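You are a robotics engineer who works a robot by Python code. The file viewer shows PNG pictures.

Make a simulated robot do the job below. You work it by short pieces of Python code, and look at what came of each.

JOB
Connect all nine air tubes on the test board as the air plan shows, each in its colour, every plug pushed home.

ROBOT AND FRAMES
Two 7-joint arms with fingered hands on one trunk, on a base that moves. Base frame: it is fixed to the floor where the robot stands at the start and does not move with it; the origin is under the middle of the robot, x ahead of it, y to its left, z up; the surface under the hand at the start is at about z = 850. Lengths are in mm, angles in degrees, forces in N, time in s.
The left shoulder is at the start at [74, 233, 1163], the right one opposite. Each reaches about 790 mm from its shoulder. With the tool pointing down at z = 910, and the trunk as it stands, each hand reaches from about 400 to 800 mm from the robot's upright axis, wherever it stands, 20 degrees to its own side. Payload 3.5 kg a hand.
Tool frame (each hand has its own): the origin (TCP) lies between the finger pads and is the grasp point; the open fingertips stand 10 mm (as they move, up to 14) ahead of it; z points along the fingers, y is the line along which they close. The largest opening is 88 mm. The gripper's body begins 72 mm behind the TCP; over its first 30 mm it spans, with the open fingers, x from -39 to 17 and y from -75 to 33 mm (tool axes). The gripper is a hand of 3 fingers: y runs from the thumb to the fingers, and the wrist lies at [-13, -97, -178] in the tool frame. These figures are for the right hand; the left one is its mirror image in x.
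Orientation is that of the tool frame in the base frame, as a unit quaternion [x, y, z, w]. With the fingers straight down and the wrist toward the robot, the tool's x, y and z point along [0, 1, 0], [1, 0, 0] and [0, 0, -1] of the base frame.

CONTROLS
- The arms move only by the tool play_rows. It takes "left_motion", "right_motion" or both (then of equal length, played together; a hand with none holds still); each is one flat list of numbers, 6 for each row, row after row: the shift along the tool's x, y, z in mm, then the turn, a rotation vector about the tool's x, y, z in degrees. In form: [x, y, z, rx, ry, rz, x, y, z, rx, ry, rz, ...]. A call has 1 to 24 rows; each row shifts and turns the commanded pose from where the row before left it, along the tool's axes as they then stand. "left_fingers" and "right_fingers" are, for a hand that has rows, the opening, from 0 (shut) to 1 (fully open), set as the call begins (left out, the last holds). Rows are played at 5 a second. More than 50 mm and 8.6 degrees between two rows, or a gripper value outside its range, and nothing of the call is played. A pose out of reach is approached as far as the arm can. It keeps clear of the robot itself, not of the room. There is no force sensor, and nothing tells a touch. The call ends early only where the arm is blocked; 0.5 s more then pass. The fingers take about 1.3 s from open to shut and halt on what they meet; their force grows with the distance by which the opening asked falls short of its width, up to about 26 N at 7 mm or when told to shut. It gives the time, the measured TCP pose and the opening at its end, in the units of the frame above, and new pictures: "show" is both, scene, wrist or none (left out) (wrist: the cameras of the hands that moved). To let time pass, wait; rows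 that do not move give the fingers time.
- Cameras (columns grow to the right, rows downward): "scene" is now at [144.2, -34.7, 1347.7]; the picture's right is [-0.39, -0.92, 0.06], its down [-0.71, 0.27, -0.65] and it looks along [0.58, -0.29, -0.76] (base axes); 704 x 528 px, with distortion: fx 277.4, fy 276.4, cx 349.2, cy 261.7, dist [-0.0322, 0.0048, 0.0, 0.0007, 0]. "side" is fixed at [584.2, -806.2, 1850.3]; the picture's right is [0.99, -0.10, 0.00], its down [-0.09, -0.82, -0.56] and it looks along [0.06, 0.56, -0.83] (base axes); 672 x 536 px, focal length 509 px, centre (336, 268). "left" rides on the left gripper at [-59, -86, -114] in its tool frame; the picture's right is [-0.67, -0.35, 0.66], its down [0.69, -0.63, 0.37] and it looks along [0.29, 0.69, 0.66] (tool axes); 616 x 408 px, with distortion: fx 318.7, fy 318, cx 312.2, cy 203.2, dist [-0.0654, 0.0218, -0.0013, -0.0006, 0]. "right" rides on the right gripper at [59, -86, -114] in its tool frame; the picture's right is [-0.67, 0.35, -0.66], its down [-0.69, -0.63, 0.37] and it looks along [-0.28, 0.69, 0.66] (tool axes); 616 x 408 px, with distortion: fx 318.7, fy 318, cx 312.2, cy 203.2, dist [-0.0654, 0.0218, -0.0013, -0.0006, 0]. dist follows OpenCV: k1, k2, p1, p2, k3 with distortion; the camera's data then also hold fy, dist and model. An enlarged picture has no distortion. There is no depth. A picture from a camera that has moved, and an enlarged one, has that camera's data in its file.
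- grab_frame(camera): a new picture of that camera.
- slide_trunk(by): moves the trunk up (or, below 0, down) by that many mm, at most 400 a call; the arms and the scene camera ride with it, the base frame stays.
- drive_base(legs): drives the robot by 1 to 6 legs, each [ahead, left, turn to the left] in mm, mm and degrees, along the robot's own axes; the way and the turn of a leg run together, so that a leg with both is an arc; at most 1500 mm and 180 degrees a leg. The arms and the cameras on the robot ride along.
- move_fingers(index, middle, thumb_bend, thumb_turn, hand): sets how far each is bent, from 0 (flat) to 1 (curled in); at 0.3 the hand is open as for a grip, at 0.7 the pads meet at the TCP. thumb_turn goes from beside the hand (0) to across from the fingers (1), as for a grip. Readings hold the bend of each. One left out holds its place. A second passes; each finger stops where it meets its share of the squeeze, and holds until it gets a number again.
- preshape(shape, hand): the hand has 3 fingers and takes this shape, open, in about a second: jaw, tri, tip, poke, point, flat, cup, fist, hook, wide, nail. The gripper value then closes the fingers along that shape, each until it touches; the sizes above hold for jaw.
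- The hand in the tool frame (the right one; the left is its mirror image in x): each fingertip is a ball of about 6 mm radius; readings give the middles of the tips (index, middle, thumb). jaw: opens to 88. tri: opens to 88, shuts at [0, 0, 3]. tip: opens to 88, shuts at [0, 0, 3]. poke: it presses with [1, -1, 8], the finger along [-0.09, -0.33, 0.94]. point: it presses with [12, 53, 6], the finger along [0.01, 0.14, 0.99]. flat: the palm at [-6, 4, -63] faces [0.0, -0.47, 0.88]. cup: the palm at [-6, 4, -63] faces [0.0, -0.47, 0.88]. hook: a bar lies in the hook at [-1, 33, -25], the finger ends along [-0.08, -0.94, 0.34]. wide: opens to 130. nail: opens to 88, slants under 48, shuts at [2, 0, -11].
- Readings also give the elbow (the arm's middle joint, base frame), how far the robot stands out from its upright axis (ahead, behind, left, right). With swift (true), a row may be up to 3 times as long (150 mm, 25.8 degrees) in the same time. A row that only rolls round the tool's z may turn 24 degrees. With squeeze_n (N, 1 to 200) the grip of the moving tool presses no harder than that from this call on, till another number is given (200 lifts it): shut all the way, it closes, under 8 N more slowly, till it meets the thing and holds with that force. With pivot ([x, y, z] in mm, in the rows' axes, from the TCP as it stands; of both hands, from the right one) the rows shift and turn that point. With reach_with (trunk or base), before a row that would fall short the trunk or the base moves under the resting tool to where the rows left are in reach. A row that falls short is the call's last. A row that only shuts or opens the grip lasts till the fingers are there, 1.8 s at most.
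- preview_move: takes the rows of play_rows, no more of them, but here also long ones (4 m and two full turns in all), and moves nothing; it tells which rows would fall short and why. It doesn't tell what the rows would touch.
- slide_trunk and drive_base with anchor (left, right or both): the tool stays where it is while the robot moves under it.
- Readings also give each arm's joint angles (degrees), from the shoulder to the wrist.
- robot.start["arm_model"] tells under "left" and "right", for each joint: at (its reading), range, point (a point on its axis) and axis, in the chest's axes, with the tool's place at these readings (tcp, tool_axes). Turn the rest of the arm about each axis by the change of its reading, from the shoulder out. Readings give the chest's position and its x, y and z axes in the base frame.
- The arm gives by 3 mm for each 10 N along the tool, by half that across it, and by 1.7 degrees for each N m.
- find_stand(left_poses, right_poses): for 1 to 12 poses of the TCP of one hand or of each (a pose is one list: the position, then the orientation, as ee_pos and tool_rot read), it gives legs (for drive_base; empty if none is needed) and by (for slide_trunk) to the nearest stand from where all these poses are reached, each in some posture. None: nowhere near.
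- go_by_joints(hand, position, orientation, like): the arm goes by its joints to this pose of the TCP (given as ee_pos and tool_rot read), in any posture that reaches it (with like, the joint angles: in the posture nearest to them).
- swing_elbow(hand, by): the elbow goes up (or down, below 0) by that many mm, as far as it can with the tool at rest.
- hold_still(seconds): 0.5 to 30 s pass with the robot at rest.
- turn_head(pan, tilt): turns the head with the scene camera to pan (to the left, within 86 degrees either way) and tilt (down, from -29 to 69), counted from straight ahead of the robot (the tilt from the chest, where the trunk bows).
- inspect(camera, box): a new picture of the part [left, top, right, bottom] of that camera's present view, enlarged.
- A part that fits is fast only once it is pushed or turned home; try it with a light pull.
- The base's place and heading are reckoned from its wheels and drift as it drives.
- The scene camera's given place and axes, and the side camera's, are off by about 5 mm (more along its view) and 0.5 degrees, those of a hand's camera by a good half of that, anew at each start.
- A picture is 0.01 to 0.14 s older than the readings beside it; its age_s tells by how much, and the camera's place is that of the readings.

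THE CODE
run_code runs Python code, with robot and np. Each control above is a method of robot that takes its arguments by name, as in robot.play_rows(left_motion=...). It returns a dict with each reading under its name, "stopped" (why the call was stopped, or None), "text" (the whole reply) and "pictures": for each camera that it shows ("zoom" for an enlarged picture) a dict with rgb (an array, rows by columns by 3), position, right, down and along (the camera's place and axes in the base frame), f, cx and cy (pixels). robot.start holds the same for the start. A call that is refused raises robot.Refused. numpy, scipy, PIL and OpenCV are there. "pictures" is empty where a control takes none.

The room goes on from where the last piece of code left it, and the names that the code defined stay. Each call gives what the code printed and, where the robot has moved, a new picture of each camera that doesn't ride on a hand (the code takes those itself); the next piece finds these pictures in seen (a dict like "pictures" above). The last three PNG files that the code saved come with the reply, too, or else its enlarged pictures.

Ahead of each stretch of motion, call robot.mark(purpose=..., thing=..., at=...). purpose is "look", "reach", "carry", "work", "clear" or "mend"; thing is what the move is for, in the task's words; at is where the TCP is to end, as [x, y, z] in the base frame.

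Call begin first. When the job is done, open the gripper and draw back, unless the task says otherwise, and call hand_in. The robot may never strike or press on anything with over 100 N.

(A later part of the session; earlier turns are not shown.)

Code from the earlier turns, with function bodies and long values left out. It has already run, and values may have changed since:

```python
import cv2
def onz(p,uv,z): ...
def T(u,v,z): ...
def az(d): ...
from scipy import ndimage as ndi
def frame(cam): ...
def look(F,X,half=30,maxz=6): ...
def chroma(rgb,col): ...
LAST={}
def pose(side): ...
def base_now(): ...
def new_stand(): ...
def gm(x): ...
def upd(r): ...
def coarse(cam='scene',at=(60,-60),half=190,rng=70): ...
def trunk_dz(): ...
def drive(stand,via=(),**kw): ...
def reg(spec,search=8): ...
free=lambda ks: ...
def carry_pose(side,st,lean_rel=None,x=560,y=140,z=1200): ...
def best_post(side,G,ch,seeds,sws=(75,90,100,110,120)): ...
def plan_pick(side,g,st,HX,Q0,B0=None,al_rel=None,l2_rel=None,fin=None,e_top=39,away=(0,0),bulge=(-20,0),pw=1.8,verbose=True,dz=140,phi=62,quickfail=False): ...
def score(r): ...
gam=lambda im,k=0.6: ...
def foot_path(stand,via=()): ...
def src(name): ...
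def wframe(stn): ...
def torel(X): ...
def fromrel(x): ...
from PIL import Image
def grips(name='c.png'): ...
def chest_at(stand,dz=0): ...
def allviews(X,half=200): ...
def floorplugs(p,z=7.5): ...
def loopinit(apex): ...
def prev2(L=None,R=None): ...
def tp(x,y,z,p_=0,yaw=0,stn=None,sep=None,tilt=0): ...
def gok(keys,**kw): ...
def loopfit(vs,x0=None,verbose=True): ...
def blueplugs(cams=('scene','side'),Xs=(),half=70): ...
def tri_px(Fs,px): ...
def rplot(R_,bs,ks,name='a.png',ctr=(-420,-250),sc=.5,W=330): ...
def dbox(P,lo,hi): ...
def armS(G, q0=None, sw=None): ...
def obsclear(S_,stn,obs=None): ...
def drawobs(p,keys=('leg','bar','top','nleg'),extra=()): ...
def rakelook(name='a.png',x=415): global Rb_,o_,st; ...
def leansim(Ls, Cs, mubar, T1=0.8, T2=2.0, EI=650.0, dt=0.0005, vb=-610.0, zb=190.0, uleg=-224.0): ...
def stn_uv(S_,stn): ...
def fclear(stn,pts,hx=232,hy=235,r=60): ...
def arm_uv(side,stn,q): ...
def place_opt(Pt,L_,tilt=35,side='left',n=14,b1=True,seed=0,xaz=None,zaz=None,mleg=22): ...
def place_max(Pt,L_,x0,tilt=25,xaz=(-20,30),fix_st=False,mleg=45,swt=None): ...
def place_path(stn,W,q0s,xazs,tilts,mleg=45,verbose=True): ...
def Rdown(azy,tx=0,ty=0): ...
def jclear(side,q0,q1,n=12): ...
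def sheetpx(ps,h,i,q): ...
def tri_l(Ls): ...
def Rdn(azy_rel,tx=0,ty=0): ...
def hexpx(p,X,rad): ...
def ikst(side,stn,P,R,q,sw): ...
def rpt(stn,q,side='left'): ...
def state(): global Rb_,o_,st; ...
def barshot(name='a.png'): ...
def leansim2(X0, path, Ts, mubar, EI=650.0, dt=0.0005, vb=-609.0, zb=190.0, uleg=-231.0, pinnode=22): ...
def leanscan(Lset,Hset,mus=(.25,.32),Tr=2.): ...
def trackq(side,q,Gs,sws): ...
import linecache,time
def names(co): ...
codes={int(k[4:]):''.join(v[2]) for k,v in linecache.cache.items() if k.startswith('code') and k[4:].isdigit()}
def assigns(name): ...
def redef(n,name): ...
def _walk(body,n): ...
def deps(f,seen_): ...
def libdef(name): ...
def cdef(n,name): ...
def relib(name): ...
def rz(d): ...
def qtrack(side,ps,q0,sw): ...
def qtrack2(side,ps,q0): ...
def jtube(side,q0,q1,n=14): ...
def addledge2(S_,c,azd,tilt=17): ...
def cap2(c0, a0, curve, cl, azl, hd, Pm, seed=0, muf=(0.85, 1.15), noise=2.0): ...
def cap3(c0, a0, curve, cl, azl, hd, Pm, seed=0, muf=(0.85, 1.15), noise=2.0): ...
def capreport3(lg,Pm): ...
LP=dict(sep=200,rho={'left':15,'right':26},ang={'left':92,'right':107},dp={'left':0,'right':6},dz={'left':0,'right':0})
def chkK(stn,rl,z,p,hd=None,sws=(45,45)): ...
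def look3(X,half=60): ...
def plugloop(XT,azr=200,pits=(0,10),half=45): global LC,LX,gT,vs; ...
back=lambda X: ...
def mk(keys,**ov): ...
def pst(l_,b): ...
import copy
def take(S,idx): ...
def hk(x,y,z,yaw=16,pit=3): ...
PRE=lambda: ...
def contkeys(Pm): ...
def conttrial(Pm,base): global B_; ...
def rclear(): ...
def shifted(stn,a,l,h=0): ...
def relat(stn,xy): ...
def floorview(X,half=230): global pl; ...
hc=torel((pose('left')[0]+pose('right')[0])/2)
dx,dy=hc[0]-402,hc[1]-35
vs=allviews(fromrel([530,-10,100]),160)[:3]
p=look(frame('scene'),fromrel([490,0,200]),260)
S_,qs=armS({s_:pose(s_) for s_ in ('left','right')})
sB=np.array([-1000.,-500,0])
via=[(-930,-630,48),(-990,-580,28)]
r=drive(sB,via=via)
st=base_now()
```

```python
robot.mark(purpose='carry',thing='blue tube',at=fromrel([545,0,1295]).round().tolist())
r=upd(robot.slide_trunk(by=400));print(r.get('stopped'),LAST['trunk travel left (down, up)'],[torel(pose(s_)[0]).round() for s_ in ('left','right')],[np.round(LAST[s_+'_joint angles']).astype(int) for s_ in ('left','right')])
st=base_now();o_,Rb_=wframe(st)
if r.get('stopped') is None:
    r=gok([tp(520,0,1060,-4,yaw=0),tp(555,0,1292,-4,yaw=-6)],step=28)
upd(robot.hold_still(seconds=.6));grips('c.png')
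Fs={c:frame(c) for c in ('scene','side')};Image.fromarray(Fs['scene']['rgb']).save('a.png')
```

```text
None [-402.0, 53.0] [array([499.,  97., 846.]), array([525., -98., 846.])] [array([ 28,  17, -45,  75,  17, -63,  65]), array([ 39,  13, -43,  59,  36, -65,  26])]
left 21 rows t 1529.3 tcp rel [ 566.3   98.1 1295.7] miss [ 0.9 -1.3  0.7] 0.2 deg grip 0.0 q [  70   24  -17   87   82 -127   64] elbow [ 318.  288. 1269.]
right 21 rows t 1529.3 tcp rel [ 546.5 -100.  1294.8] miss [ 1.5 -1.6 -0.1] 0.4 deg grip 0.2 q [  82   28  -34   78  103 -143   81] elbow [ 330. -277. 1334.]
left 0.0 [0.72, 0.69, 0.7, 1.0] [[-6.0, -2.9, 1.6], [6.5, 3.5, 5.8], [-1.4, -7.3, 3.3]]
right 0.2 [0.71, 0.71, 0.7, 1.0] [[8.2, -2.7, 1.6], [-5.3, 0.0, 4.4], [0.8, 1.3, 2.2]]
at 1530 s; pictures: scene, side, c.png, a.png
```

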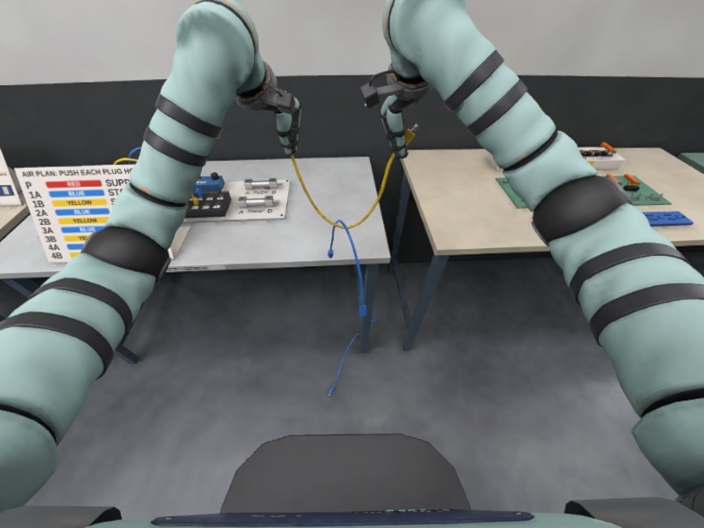

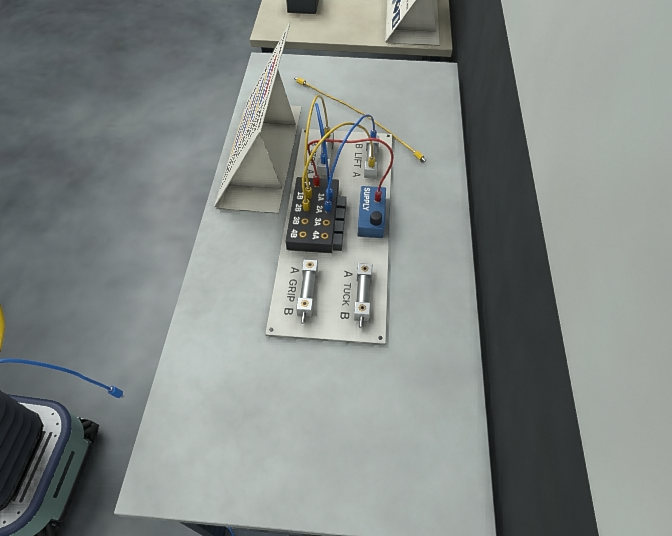

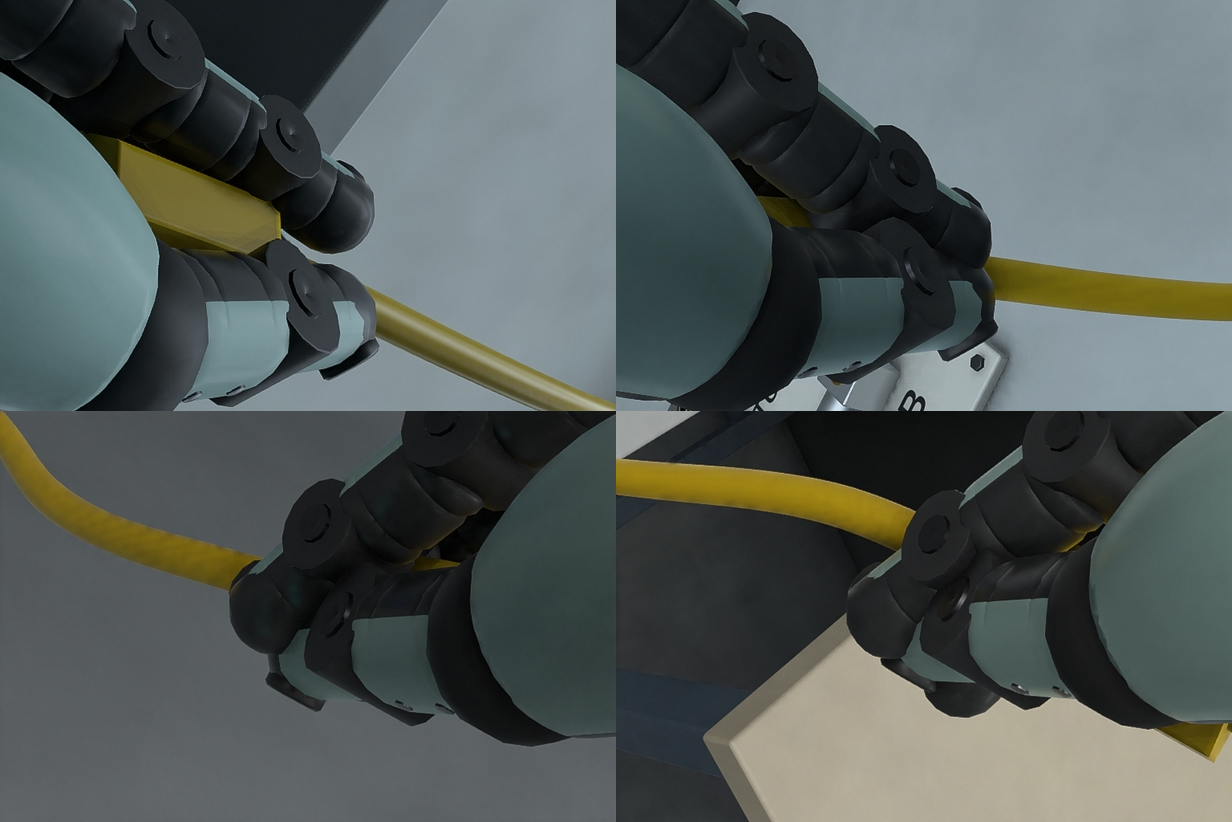

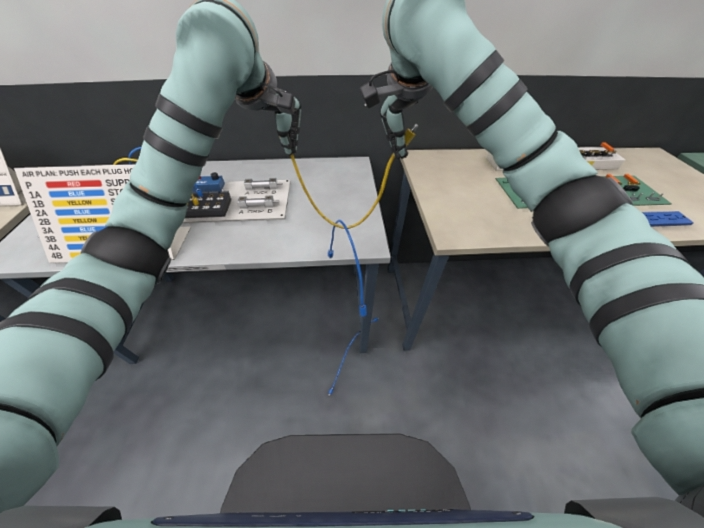

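```python
out=''
for n in range(296,326):
    t=codes[n].strip()
    t='\n'.join(l for l in t.split('\n') if not l.startswith(('def ','    ')))
    out+='## %d %s\n'%(n,t[:620])
print(out[:7900]);OUT2=out[7900:]
```

```text
## 296 robot.mark(purpose='reach',thing='blue tube, second plug (2A - LIFT B)',at=G[0].tolist())
move(left=[H],step=30)
g=hover_fit('left','b',g,cams=('scene','side'),flat_=False)
## 297 G=side_pose('left',g,L2,59)
g2=pinch('left','b',g,R=G[1],sq=12,deep=1.5)
## 298 gs=chk2('b')
W=flip_path('right',pinch_at('left'),al,L2,rb(st,585,-125,1212),226+hd,rb(st,585,125,1215),146+hd,pw=1.8,bulge=(-20,0))
PS=flip_check(W,first='right')
## 299 robot.mark(purpose='carry',thing='blue tube (2A - LIFT B)',at=W['left'][-1][0].tolist())
move(left=W['left'],right=W['right'],step=30,astep=6.5)
gs=chk2('b')
## 300 for nm in ['drive_check','foot_path','foot_clear','drive','legs_to','asim','plan_from','ins2','ins_pose','port_pose','tube_clear','hstate','tool_for','off','relboth','_rel','rel','tryray','along','play2','swing_up','inbore','stack','press2','seatz','retreat','carry_pose','arch_model','reg','free','coarse','stepz','enter','spheres','d_board','d_stand']:
## 301 for nm in ['drive_check','foot_path','foot_clear','drive','legs_to','asim','plan_from','ins2','ins_pose','port_pose','tube_clear','hstate','tool_for','off','relboth','rel','before','chest_for']:
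print(HS)
## 302 print(HSH)
for phi,yaw in ((63,-4),(65,-6),(67,-7),(69,-8)):
  for lean in (225,232,238,245,255,265,275):
print()
for lean in (120,130,140,150,160):
## 303 src('stand_search');src('best_post');src('scan2')
## 304 import itertools
for lr in (238,246):
  G={'left':ins2('left','LIFTB',135,6,62,-3),'right':ins2('right','2A',lr,6,66,-7)}
  for v_,h_,dz in itertools.product((300,330,360),(0,-8),(-80,-30)):
## 305 for lr,ll in ((241,140),(244,140),(244,146)):
  G={'left':ins2('left','LIFTB',ll,6,62,-3),'right':ins2('right','2A',lr,6,66,-7)}
  print(lr,hand_clear('right',*off(G['right'],0,0,dz=-19)),tube_clear('right',*off(G['right'],0,0,dz=-19)))
  for v_,h_,dz in itertools.product((335,345),(1,3,5),(-80,-110)):
## 306 st=np.array([-552.,337.,3.])
via=[(-685,-260,3),(-690,200,3),(-650,320,3)]
print(foot_path(st,via));drive_check(st,via=via)
for s_ in ('left','right'):
print({k_:ARCH[k_][:,2].max().round() for k_ in ARCH})
## 307 Rw,tw=rel_to(st)
robot.mark(purpose='carry',thing='blue tube (2A - LIFT B)',at=(Rw@pose('left')[0]+tw).tolist())
drive(st,via=via)
print(LAST.get('head'),[k_ for k_ in LAST if 'head' in k_])
## 308 src('register');src('new_stand')
coarse('scene',at=(60,-20),half=300,rng=45)
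o_=reg({'scene':['GRIPA','GRIPB','TUCKA','TUCKB','LIFTB']})
print(base_now())
## 309 A_=arch_model('2A','LIFTB');del ARCH['2A','LIFTB']
print('top',A_[:,2].max())
cross_info(A_)
st=base_now();dz1=-70
Bp={s_:pose(s_) for s_ in ('left','right')}
Q={s_:asim(s_,*Bp[s_],np.array(LAST[s_+'_joint angles'],float),trunk_dz(),dz1) for s_ in Bp}
GL=ins2('left','LIFTB',144,6,62,-3);GR=ins2('right','2A',243,6,66,-7)
print(uv(GL[0]),uv(GR[0]))
WD={'left':[off(GL,-20,70,z=1170),off(GL,0,10,z=1060),off(GL,0,0,dz=30),GL],'right':[off(GR,25,40,z=1180),off(GR,12,-35,z=1090),off(GR,3,-8,dz=35),GR]}
PS=plan_from(Bp,Q,WD,dz1)
## 310 WD={'left':[off(GL,-25,90,z=1175),off(GL,0,15,z=1070),off(GL,0,0,dz=30),GL],
PS=plan_from(Bp,Q,WD,dz1)
for i in range(0,len(PS['left'])):
## 311 WD={'left':[off(GL,-25,90,z=1175),off(GL,0,15,z=1080),off(GL,0,2,dz=55)],
PS=plan_from(Bp,Q,WD,dz1)
robot.mark(purpose='carry',thing='blue tube (2A - LIFT B)',at=GL[0].tolist())
upd(robot.slide_trunk(by=dz1-trunk_dz(),anchor='both'));print(trunk_dz(),uv(pose('left')[0]),uv(pose('right')[0]),LAST['left_joint angles'],LAST['right_joint angles'])
PS=move(left=WD['left'],right=WD['right'],step=25,astep=6,dry=True)
## 312 move(left=WD['left'],right=WD['right'],step=25,astep=6)
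gs=chk2('b')
p_=look(frame('side'),T(60,130,1000),230);Image.fromarray(np.asarray(p_['rgb'])).save('b.png')
## 313 gs=chk2('b')
for phi,yaw,lean in ((66,-7,243),(68,-8,243),(69,-8,245),(69,-8,247),(70,-8,249)):
for c in ('left','right'): Image.fromarray(gam(frame(c)['rgb'],.7)).save(c+'.png')
## 314 src('quick');src('refine');src('mkprior');src('survey');src('nominal')
INH['right']=inh_from('right',[22.15,-5.03,-0.62],69.2,-7.9)
X,Rp=plug_now('right');vs=views(['right'],X,30)
g=measure(vs,'b',X,Rp,rolls=(0,10,20,30,40,50),prior=mkprior(X,Rp[:,2],1.5,5),coarse=False);rep(g);hstate('right',g)
vs2=[dict(vs[0],rgb=gam(vs[0]['rgb'],.55))];showfit(vs2,g,h=600,half=30)
## 315 o1=survey('right',['2A','3A','3B','4A'],search=8,tag=TAG);o2=survey('left',['LIFTB'],search=8,tag=TAG)
print([(uv(x_['X'])-PORT[x_['name']]).round(2) for x_ in o1+o2])
## 316 GR=ins2('right','2A',246,6,69,-8);GL=off(ins2('left','LIFTB',144,6,61,-2),0,-1)
Gs=off(GR,0,0,dz=-19);print(hand_clear('right',*Gs),tube_clear('right',*Gs),hand_clear('left',*off(GL,0,0,dz=-19)))
move(left=[GL],right=[off(GR,4,0,dz=25),GR],step=16,astep=4)
gl,gr=stack([lambda:rel2('left','b','LIFTB',['side'],coarse=True),lambda:rel2('right','b','2A')])
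## 317 robot.mark(purpose='work',thing='blue tube: plugs into 2A and LIFT B',at=off(GL,0,0,dz=-19)[0].tolist())
play2({'left':[-gl['d']+Z*2.0],'right':[-gr['d']+Z*2.0]})
gl,gr=stack([lambda:rel2('left','b','LIFTB',['side']),lambda:rel2('right','b','2A')])
## 318 play2({'left':[-gl['d']*HZ*0.7,-Z*2.2,-Z*2.3],'right':[-gr['d']*HZ*0.6,-Z*2.2,-Z*2.3]})
gl,gr=stack([lambda:rel2('left','b','LIFTB',[]),lambda:rel2('right','b','2A')])
## 319 swing_up({'left':gl,'right':gr},k=0.8,dry=True)
## 320 swing_up({'left':gl,'right':gr},k=0.8)
gl,gr=stack([lambda:inbore('left','b','LIFTB',(7,5.5,8.5)),lambda:inbore('right','b','2A',(7,5.5,8.5))])
## 321 press2({'left':gl,'right':gr},lat={'left':(gl['a']*HZ)*22,'right':(gr['a']*HZ)*15})
seatz([('left','LIFTB'),('right','2A'),('side','LIFTB'),('left','2A')],half=16,h=420)
## 322 seatz([('left','LIFTB'),('left','2A')],half=12,h=420,name='b.png')
stepz({'left':3.0,'right':3.5})
seatz([('left','LIFTB'),('left','2A')],half=12,h=420)
print(uv(pose('left')[0]),uv(pose('right')[0]),LAST['left_fingertips'],LAST['right_fingertips'])
## 323 print(DONE)
DONE['2A']='b';DONE['LIFTB']='b';arch_model('2A','LIFTB')
st=base_now()
WL=[backp('left',30,6),backp('left',70,60),backp('left',90,170,0,30),carry_pose('left',st,x=540,y=150,z=1190)]
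WR=[backp('right',25,12),backp('right',50,60),(backp('right',60,150,0,0)[0],turned(pose('right'),'right',-10)[1]),carry_pose('right',st,x=545,y=280,z=1190)]
retreat(WL,WR,0,dry=True)
src('turned')
print([uv(w[0]).round() for w in WL],[uv(w[0]).round() for w in WR])
## 324 P_,R_=pose('right')
WR=[backp('right',24,14),(backp('right',42,60,4,0)[0],turned((P_,R_),'right',-6)[1]),(backp('right',50,150,6,4)[0],turned((P_,R_),'right',-15)[1]),carry_pose('right',st,x=545,y=200,z=1190)]
retreat(WL,WR,0,dry=True)
print([uv(w[0]).round() for w in WR])
## 325 robot.mark(purpose='clear',thing='blue tube (2A - LIFT B)',at=WL[-1][0].tolist())
retreat(WL,WR,0)
for s_ in ('left','right'): asim(s_,*pose(s_),np.array(LAST[s_+'_joint angles'],float),trunk_dz(),110)
seatz([('side','2A'),('side','LIFTB'),('side','1A'),('side','2B'),('side','SUP')],half=16,h=330)
at 1530 s; pictures: none, as the robot has not moved
```

```python
print(OUT2[:7900])
```

```text
at 1530 s; pictures: none, as the robot has not moved
```

```python
out=''
for n in range(283,296):
    t=codes[n].strip();t='\n'.join(l for l in t.split('\n') if not l.startswith(('def ',)))
    out+='## %d %s\n'%(n,t[:700])
print(out[:6300])
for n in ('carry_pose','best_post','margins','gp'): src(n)
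```

```text
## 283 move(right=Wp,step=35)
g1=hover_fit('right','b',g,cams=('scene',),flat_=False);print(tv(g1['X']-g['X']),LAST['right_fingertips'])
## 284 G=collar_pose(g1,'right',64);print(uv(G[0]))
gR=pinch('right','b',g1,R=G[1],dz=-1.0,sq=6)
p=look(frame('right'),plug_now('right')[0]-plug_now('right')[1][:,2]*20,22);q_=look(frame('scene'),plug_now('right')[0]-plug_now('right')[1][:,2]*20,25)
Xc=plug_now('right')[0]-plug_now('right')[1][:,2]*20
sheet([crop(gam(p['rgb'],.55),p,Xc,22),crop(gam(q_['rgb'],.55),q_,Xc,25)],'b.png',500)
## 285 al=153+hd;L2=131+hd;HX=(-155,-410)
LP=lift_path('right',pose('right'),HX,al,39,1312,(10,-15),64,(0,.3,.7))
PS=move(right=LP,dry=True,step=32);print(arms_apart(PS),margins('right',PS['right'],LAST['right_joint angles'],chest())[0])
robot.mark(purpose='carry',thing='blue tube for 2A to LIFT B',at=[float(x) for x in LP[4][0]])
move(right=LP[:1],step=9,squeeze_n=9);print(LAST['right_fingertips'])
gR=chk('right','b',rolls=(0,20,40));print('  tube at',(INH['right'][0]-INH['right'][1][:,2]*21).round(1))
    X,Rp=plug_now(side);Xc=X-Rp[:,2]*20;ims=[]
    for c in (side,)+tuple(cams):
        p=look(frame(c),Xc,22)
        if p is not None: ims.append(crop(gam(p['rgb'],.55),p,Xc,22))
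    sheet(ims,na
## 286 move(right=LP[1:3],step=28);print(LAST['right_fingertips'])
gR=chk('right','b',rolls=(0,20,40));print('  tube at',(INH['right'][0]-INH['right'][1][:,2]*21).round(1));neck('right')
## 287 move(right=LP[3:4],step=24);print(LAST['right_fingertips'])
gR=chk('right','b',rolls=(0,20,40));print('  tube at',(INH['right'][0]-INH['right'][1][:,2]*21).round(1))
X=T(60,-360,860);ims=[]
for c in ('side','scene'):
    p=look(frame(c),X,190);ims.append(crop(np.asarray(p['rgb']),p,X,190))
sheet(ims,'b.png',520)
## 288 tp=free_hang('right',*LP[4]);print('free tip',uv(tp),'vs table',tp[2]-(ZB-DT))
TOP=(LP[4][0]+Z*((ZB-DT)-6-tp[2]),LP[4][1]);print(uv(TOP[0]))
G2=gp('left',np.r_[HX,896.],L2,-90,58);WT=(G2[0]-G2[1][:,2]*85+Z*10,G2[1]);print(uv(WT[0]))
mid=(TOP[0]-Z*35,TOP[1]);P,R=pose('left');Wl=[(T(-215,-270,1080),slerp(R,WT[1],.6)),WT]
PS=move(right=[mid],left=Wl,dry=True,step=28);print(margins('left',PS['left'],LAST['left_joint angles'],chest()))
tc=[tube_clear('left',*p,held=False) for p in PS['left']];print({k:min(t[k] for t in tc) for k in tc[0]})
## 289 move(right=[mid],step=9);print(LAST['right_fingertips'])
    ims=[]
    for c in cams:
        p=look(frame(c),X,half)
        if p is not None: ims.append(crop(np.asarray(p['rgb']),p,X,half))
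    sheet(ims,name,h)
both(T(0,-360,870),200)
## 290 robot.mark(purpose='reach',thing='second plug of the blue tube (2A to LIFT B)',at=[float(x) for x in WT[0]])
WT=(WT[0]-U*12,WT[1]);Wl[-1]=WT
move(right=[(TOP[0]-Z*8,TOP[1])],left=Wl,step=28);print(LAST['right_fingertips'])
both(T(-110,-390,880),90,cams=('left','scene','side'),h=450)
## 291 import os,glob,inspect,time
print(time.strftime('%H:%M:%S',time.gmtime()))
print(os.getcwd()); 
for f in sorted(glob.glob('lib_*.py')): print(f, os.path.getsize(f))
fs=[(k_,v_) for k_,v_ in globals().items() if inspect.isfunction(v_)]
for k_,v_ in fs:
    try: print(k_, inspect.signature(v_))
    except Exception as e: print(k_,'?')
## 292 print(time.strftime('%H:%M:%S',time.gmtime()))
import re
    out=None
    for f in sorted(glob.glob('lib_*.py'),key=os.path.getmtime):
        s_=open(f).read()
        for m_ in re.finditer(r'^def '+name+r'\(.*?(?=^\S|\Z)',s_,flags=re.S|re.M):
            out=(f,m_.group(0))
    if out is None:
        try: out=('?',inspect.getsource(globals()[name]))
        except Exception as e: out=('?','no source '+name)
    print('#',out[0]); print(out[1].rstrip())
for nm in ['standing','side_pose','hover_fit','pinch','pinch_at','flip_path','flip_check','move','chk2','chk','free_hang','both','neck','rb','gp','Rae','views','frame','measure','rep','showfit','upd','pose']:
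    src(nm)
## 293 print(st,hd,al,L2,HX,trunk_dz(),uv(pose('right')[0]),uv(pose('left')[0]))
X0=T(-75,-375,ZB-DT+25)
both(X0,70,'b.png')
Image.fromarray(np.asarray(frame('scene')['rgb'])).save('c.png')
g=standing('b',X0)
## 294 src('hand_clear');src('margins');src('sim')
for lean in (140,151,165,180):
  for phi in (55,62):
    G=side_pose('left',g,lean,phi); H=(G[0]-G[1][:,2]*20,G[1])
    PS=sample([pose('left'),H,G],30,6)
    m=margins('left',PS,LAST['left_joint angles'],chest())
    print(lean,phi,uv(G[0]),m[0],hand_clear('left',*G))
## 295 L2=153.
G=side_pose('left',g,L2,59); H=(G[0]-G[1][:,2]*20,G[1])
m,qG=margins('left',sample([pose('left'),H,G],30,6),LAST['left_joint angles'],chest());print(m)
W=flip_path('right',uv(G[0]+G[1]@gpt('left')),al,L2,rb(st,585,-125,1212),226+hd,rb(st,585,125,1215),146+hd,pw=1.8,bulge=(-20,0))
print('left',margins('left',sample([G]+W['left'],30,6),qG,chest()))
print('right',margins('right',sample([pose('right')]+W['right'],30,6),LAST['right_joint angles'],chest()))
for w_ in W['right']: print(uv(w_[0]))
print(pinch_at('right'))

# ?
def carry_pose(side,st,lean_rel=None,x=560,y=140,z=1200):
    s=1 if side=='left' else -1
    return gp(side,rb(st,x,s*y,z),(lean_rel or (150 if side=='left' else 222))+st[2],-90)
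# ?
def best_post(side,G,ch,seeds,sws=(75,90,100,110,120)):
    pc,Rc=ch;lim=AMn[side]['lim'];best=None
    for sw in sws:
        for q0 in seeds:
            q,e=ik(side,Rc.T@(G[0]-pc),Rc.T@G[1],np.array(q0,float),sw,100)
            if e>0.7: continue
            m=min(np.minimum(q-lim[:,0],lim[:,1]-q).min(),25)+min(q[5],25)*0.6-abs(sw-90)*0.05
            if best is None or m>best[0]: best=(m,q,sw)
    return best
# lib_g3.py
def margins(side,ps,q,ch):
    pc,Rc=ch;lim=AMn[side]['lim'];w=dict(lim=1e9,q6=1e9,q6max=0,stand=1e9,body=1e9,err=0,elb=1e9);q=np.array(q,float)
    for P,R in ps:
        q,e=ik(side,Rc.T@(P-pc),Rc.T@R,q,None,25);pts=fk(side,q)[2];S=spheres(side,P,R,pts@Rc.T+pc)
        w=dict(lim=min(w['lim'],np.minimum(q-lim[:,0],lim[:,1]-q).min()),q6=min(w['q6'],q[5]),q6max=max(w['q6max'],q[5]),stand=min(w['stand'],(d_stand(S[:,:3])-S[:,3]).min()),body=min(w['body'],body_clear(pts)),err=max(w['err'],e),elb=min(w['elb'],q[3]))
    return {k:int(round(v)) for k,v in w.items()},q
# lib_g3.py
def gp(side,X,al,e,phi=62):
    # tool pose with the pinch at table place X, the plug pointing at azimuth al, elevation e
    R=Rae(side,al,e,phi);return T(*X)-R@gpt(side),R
at 1530 s; pictures: none, as the robot has not moved
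```

```python
def Qcarry(stn,dz=140):
    ch=chest_at(stn,dz);return {s_:best_post(s_,carry_pose(s_,stn),ch,[[50,30,-50,90,-60,70,120],[60,25,-90,60,-55,20,140],[40,30,-40,90,-70,80,90]])[1] for s_ in ('left','right')}
QC=Qcarry(np.array([-600.,-148,0]));print({k:v.round() for k,v in QC.items()})
def trypick(near,azn,HX,stands,side='right',dzs=(140,),als=(None,),l2s=(None,),top=3):
    g=dict(X=T(*near,857),a=az(azn));res=[]
    for stn in stands:
      for dz in dzs:
        for al_ in als:
          for l2 in l2s:
            r=plan_pick(side,g,np.array(stn,float),np.array(HX,float),QC,al_rel=al_,l2_rel=l2,verbose=False,dz=dz,quickfail=True)
            if r: res.append((round(score(r)),stn,dz,al_,l2,r))
    res.sort(key=lambda x:-x[0])
    for x in res[:top]: print(near,azn,HX,x[:5],{k:(m['lim'],m['q6'],m['q6max'],m['err'],m['body']) for k,m in x[5]['M'].items()})
    if not res: print(near,azn,HX,'none')
    return res
t0=time.time();STS=[(-570,-148,0),(-630,-148,0),(-620,-110,-12)]
for near,azn,HX in (((-205,-400),172,(30,-440)),((-200,-340),158,(10,-430)),((-205,-480),190,(30,-440)),((-185,-295),145,(-60,-390))):
    trypick(near,azn,HX,STS,dzs=(100,),als=(150,165),l2s=(125,140),top=2)
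print(time.time()-t0)
```

```text
{'left': array([ 69.,  63., -64.,  88., -48.,  44.,  35.]), 'right': array([ 71.,  59., -66.,  77., -45.,  63.,  16.])}
(-205, -400) 172 (30, -440) none
(-200, -340) 158 (10, -430) none
(-205, -480) 190 (30, -440) none
(-185, -295) 145 (-60, -390) none
20.08680820465088
at 1530 s; pictures: none, as the robot has not moved
```

```python
print([ (n,codes[n][codes[n].find('plan_pick(')-200:codes[n].find('plan_pick(')+260]) for n in sorted(codes) if 'plan_pick(' in codes[n] and 255<n<300][-2:])
for near,azn,HX,stn,dz in (((-205,-400),172,(-20,-420),(-570,-148,0),60),((-185,-295),145,(-120,-330),(-640,-148,0),100),((-185,-295),145,(-120,-330),(-720,-330,0),140)):
    print(near,HX,stn,dz);r=plan_pick('right',dict(X=T(*near,857),a=az(azn)),np.array(stn,float),np.array(HX,float),QC,al_rel=153,l2_rel=135,dz=dz)
```

```text
[(279, "n (-580,-620):\n  for v in (-370,-430,-490):\n    for h_ in (10,20,30):\n        st_=(u,v,h_)\n        if foot_clear(np.array(st_))<35: continue\n        for HX in ((-185,-420),(-185,-480)):\n            r=plan_pick('right',gB3,st_,HX,Q0,al_rel=150,l2_rel=140,verbose=False,quickfail=True)\n            if r: res.append((round(score(r)),st_,HX,round(foot_clear(np.array(st_)))))\nprint(time.time()-t0)\nfor x_ in sorted(res)[::-1][:8]: print(x_)\nfor b in sorted(res)[::"), (280, '')]
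(-205, -400) (-20, -420) (-570, -148, 0) 60
   pick {'lim': 63, 'q6': 86, 'q6max': 86, 'stand': 234, 'body': 284, 'err': 0, 'elb': 81}
   second {'lim': 0, 'q6': 24, 'q6max': 52, 'stand': 42, 'body': 92, 'err': 58, 'elb': 2}
   lift {'lim': 10, 'q6': 88, 'q6max': 154, 'stand': 239, 'body': 208, 'err': 268, 'elb': 16}
   flip1 {'lim': 0, 'q6': 87, 'q6max': 164, 'stand': 316, 'body': 75, 'err': 593, 'elb': 10}
   flip2 {'lim': 8, 'q6': 43, 'q6max': 73, 'stand': 11, 'body': 108, 'err': 39, 'elb': 18}
   q pick [ 45.  60. -60.  81. -84.  86.  95.] 90 top [ 109.   51. -106.   25.  -87.  154.   66.] second [ 77. -23. -40.   2. -74.  52.  -0.] end [ 73.  49. -34.  71. -80.  88.  29.] [ 69.  53. -32.  82. -84.  73.  49.] apart 153
(-185, -295) (-120, -330) (-640, -148, 0) 100
   pick {'lim': 52, 'q6': 58, 'q6max': 58, 'stand': 302, 'body': 245, 'err': 0, 'elb': 63}
   second {'lim': 19, 'q6': 23, 'q6max': 47, 'stand': 60, 'body': 123, 'err': 0, 'elb': 26}
   lift {'lim': 39, 'q6': 59, 'q6max': 125, 'stand': 304, 'body': 251, 'err': 0, 'elb': 48}
   flip1 {'lim': 33, 'q6': 72, 'q6max': 120, 'stand': 301, 'body': 259, 'err': 0, 'elb': 55}
   flip2 {'lim': 24, 'q6': 23, 'q6max': 55, 'stand': 25, 'body': 135, 'err': 0, 'elb': 37}
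   q pick [ 52.  44. -70.  63. -71.  58. 120.] 90 top [ 89.  51. -67.  48. -60. 125. 129.] second [ 64.  -4. -65.  26. -56.  47.   5.] end [ 73.  51. -48.  67. -66.  80.  21.] [ 77.  60. -62.  80. -52.  55.  35.] apart 173
(-185, -295) (-120, -330) (-720, -330, 0) 140
at 1530 s; pictures: none, as the robot has not moved
```

```python
def trypick(near,azn,HX,stands,side='right',dzs=(140,),als=(None,),l2s=(None,),top=3,qf=True):
    g=dict(X=T(*near,857),a=az(azn));res=[]
    for stn in stands:
      for dz in dzs:
        for al_ in als:
          for l2 in l2s:
            r=plan_pick(side,g,np.array(stn,float),np.array(HX,float),QC,al_rel=al_,l2_rel=l2,verbose=False,dz=dz,quickfail=qf)
            if r: res.append((round(score(r)),stn,dz,al_,l2,r))
    res.sort(key=lambda x:-x[0])
    for x in res[:top]: print(side,near,azn,HX,x[:5],{k:(m['lim'],m['q6'],m['q6max'],m['err'],m['body'],m['elb'],m['stand']) for k,m in x[5]['M'].items()})
    if not res: print(near,azn,HX,'none')
    return res
t0=time.time();STS=[(-557,-148,0),(-600,-100,-15)]
for near,azn,HX in (((-190,-420),180,(-10,-420)),((-190,-380),170,(-20,-400))):
    trypick(near,azn,HX,STS,side='left',dzs=(70,120),als=(175,195),l2s=(205,225),top=3)
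print(time.time()-t0)
```

```text
(-190, -420) 180 (-10, -420) none
(-190, -380) 170 (-20, -400) none
29.782408237457275
at 1530 s; pictures: none, as the robot has not moved
```

```python
for near,azn,HX,stn,dz,al_,l2 in (((-190,-420),180,(-20,-420),(-557,-148,0),70,185,215),((-190,-420),180,(-60,-420),(-557,-148,0),70,175,195),((-190,-400),180,(-60,-400),(-590,-110,-14),70,195,215)):
    print(near,HX,stn,dz);r=plan_pick('left',dict(X=T(*near,857),a=az(azn)),np.array(stn,float),np.array(HX,float),QC,al_rel=al_,l2_rel=l2,dz=dz)
print(codes[280][:900]); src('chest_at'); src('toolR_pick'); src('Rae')
```

```text
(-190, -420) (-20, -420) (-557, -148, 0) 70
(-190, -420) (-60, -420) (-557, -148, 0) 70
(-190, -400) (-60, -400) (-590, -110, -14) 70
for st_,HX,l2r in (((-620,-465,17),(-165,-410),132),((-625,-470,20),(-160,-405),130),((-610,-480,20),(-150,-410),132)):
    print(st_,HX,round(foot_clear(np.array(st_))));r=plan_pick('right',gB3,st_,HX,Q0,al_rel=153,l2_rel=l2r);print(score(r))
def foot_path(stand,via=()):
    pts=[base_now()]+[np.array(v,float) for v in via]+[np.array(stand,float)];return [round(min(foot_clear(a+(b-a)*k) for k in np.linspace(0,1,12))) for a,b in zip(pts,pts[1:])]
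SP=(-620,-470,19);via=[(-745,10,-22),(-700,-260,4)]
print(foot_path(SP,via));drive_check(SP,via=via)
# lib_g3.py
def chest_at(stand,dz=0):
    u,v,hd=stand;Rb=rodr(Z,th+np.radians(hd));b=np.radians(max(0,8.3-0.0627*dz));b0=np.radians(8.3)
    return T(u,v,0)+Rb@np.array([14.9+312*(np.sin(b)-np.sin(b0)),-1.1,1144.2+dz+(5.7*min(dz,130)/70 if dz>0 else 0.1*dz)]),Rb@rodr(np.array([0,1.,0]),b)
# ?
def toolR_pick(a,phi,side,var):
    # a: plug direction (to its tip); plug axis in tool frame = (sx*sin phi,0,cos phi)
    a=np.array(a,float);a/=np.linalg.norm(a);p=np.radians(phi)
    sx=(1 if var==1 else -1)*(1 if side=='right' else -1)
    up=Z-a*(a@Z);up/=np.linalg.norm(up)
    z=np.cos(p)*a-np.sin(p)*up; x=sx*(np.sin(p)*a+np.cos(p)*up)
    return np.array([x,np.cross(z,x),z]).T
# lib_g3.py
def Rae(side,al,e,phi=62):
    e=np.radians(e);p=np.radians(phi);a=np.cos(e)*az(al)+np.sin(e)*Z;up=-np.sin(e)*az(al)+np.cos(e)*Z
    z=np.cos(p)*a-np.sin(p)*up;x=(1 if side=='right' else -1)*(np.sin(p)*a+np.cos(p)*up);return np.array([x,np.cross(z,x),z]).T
at 1530 s; pictures: none, as the robot has not moved
```

```python
Fs={c:frame(c) for c in ('scene','side','left','right')}
Xf=tri_px(Fs,{'scene':(331,253),'side':(117,393)});print('far',torel(Xf).round())
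Xn=blueplugs(cams=('scene','left'),Xs=(fromrel([440,-45,900]),),half=70) if look(Fs['left'],fromrel([440,-45,900]),70) is not None else None
for z in (890,910,930,950): print(z,torel(onz(Fs['scene'],(363,311),z)).round(),torel(onz(Fs['scene'],(331,253),z)).round())
Image.fromarray(np.hstack([gam(Fs[c]['rgb'],.7) for c in ('left','right')])).save('b.png')
LP0=copy.deepcopy(LP);print(LP,trunk_dz())
for sep in (200,260):
  for x,y,yw,z in ((530,-240,-10,1290),(530,-240,-25,1290),(560,-260,-15,1220),(580,-270,-10,1030)):
    k=tp(x,y,z-(sep-200)*.35,-4,yaw=yw,sep=sep);print(sep,x,y,yw,z,prev2([k['left']],[k['right']])[:150])
```

```text
far [664.  36. 904.]
890 [468. -46. 890.] [681.  47. 890.]
910 [456. -44. 910.] [662.  46. 910.]
930 [444. -43. 930.] [644.  44. 930.]
950 [432. -41. 950.] [625.  43. 950.]
{'sep': 200, 'rho': {'left': 15, 'right': 22}, 'ang': {'left': 92, 'right': 107}, 'dp': {'left': 0, 'right': 9}, 'dz': {'left': 0, 'right': 0}} 178.0
200 530 -240 -10 1290 every row is in reach
200 530 -240 -25 1290 every row is in reach
200 560 -260 -15 1220 every row is in reach
200 580 -270 -10 1030 left hand would fall short: row 1 (row 1: the arm is stretched; short by 27.0 mm and 0.0 degrees; the last pose is in reach with the trunk moved by -1
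260 530 -240 -10 1290 every row is in reach
260 530 -240 -25 1290 every row is in reach
260 560 -260 -15 1220 every row is in reach
260 580 -270 -10 1030 left hand would fall short: row 1 (row 1: the arm is stretched; short by 15.0 mm and 0.0 degrees; the last pose is in reach with the trunk moved by -5
at 1530 s; pictures: scene, side, b.png
```

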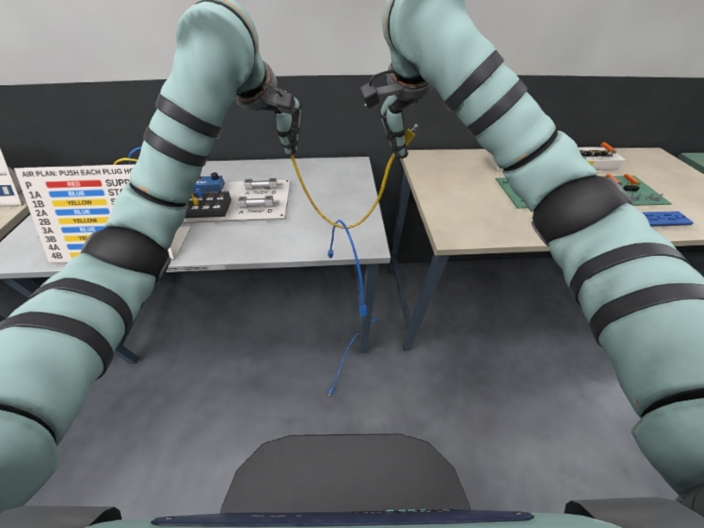

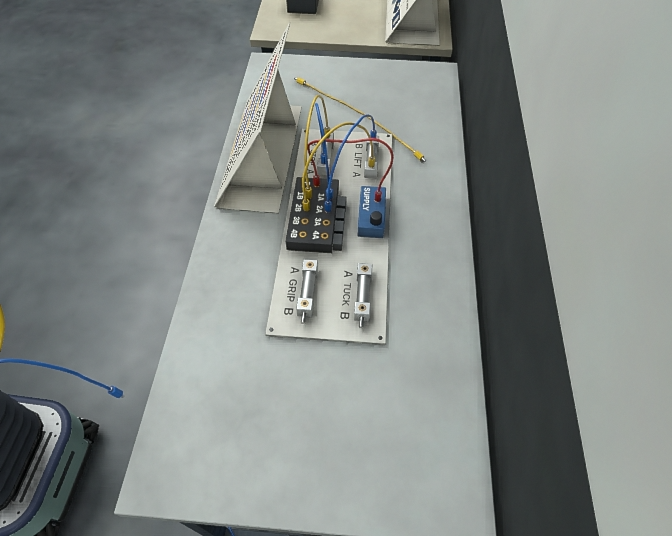

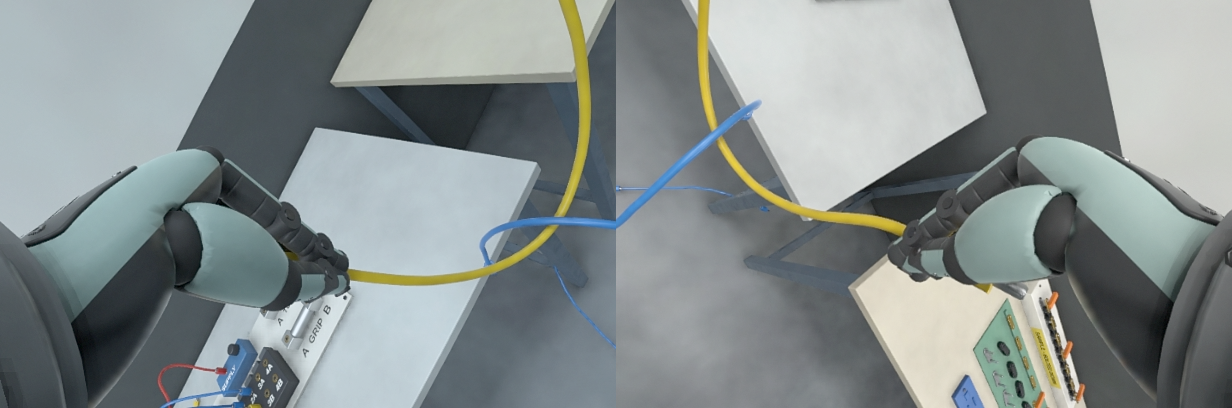

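```python
robot.mark(purpose='carry',thing='blue tube',at=T(-25,-395,1298).round().tolist())
r=gok([tp(545,-120,1295,-4,yaw=-14),tp(528,-243,1296,-4,yaw=-22)],step=20,astep=3)
r=drive(np.array([-800.,-150,0]),via=[(-960,-230,0)]);st=base_now();o_,Rb_=wframe(st);print(r.get('stopped'))
F=frame('scene');p=look(F,T(-470,-420,10),110)
if p is not None: pl=floorplugs(p,12);Image.fromarray(gam(p['rgb'],.7)).save('a.png')
grips('c.png')
```

```text
left 16 rows t 1534.8 tcp rel [ 564.4 -150.  1298.4] miss [-0.8  0.4 -0.6] 0.4 deg grip 0.0 q [ 95   1 -35  47  75 -93  45] elbow [ 311.  129. 1365.]
right 16 rows t 1534.8 tcp rel [ 490.3 -334.  1298.7] miss [-0.7  1.1 -0.2] 0.4 deg grip 0.2 q [  67   64  -29   98  117 -140   82] elbow [ 238. -454. 1341.]
t 1539.4 base [-802.01 -139.91    0.43] L [-235.37 -288.92 1297.4 ] R [-306.46 -472.36 1298.3 ]
None
  plug rel [ 527. -387.   12.] uv [-272. -523.   12.] nose az -29
  plug rel [ 516. -380.   12.] uv [-283. -517.   12.] nose az -29
  plug rel [ 496. -370.   12.] uv [-303. -506.   12.] nose az -38
  plug rel [ 484. -363.   12.] uv [-315. -499.   12.] nose az 167
  plug rel [ 465. -351.   12.] uv [-335. -487.   12.] nose az -35
  plug rel [ 374. -302.   12.] uv [-426. -439.   12.] nose az -29
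  plug rel [ 347. -288.   12.] uv [-453. -425.   12.] nose az -25
  plug rel [ 327. -277.   12.] uv [-472. -415.   12.] nose az 152
left 0.0 [0.71, 0.69, 0.7, 1.0] [[-6.9, -1.2, 1.6], [6.5, 3.5, 5.8], [-1.0, -7.7, 4.5]]
right 0.2 [0.71, 0.71, 0.7, 1.0] [[8.2, -2.7, 1.6], [-5.3, 0.0, 4.4], [0.8, 1.3, 2.2]]
at 1543 s; pictures: scene, side, a.png, c.png
```

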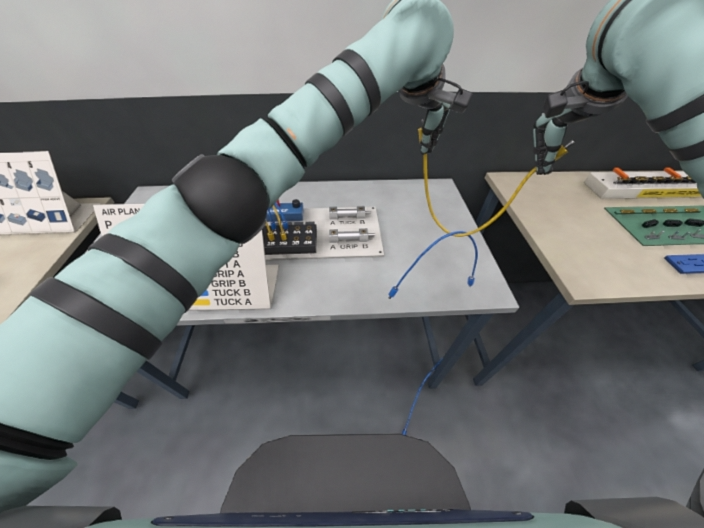

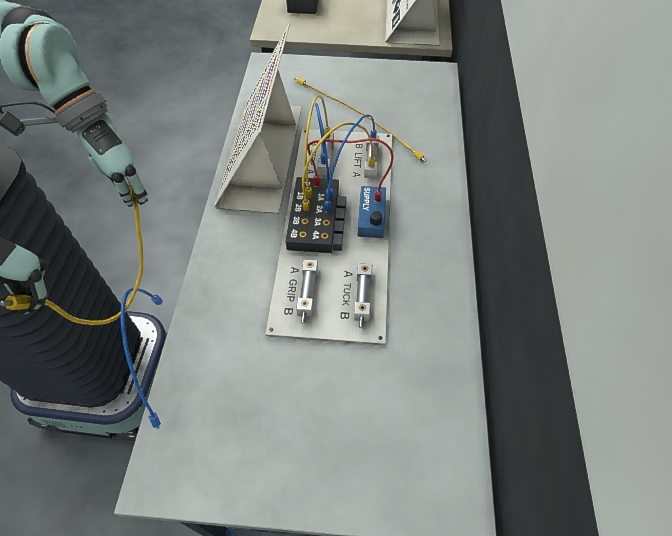

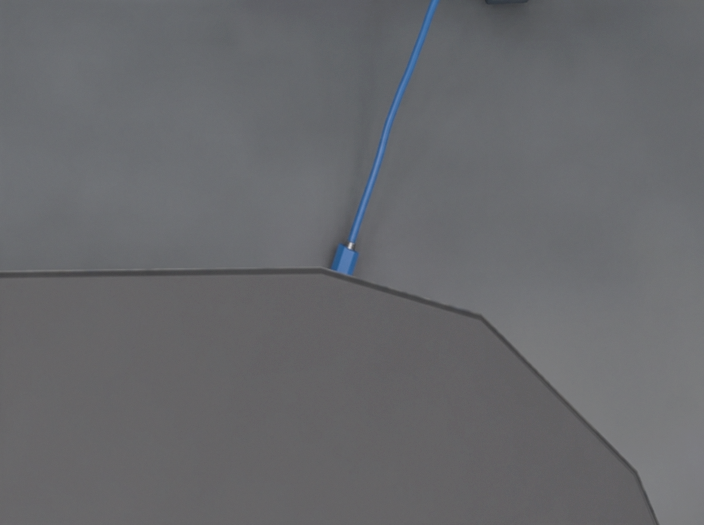

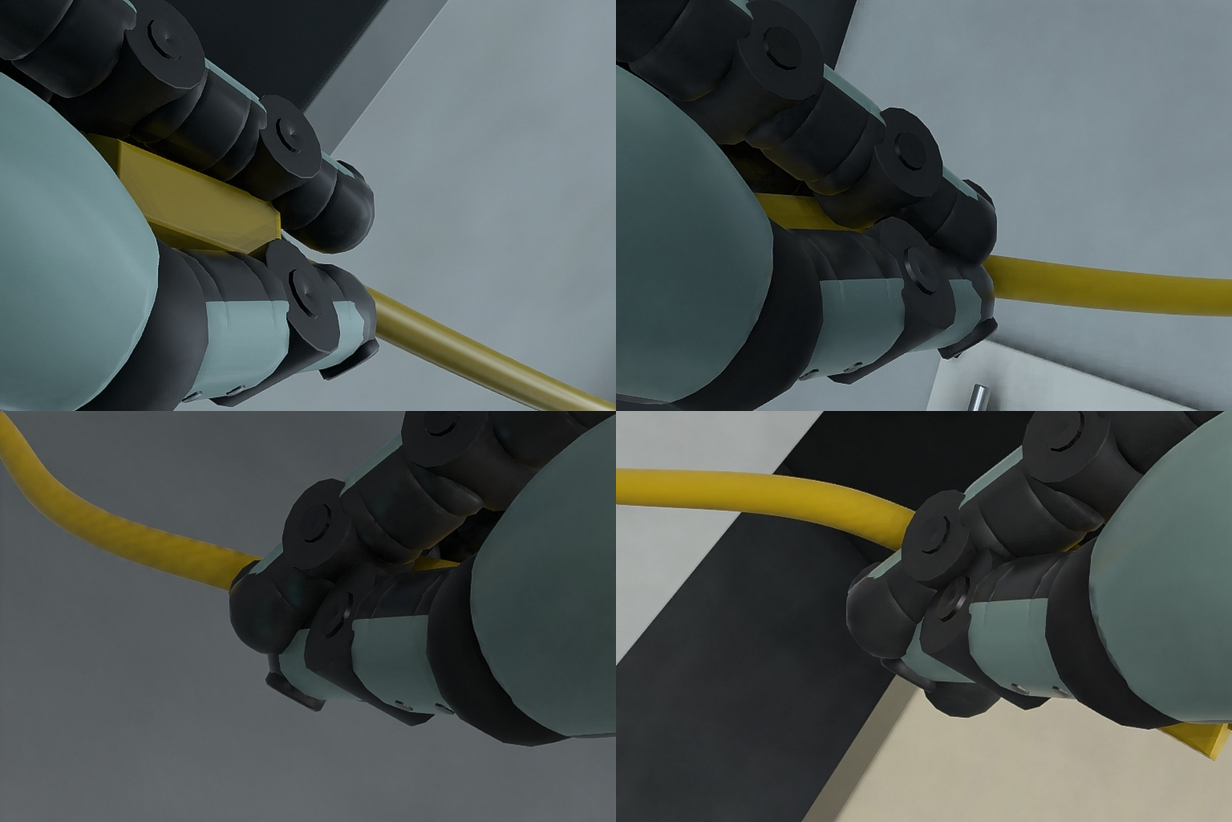

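```python
coarse('scene',at=(60,-120),half=260,rng=45);o=reg({'scene':free(['3A','3B','4A','4B','GRIPA','GRIPB','TUCKA','TUCKB'])});st=base_now();o_,Rb_=wframe(st);print(st)
def twoblue(F,box=None):
    ch=cv2.GaussianBlur(chroma(F['rgb'],'b'),(0,0),.8);d=ndi.distance_transform_edt(ch>.3)
    if box: m=np.zeros_like(d);m[box[1]:box[3],box[0]:box[2]]=1;d=d*m
    out=[]
    for i in range(2):
        y,x=np.unravel_index(ndi.gaussian_filter(d,1.2).argmax(),d.shape);out.append((int(x),int(y)));d[max(0,y-14):y+14,max(0,x-14):x+14]=0
    return sorted(out)
for i in range(7):
    upd(robot.hold_still(seconds=.6));print(LAST['time_s'],twoblue(frame('scene'),(370,230,560,335)),twoblue(frame('side'),(60,250,260,500)))
```

```text
coarse: score 1.7 turn 2.5 du -31 dv 45
Traceback (most recent call last):
  File "code734", line 1, in <module>
    coarse('scene',at=(60,-120),half=260,rng=45);o=reg({'scene':free(['3A','3B','4A','4B','GRIPA','GRIPB','TUCKA','TUCKB'])});st=base_now();o_,Rb_=wframe(st);print(st)
                                                   ~~~^^^^^^^^^^^^^^^^^^^^^^^^^^^^^^^^^^^^^^^^^^^^^^^^^^^^^^^^^^^^^^^^^^^^^^^
  File "code190", line 4, in reg
    o=register(spec,search=search,verbose=False);print([(x['cam'],x['name']) for x in o],'ZB %.2f'%ZB,uv(pose('left')[0]),uv(pose('right')[0]));return o
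  File "code80", line 6, in register
    if o: OBS+=o;e=bundle(OBS,verbose);print('base',base_now(),'new obs',len(o),'max res %.2f'%np.abs(e[len(OBS)-len(o):len(OBS)]).max())
          ^^^^^^
TypeError: unsupported operand type(s) for +=: 'dict' and 'list'
at 1550 s; pictures: 4610_zoom.png, 4611_zoom.png, 4612_zoom.png
```

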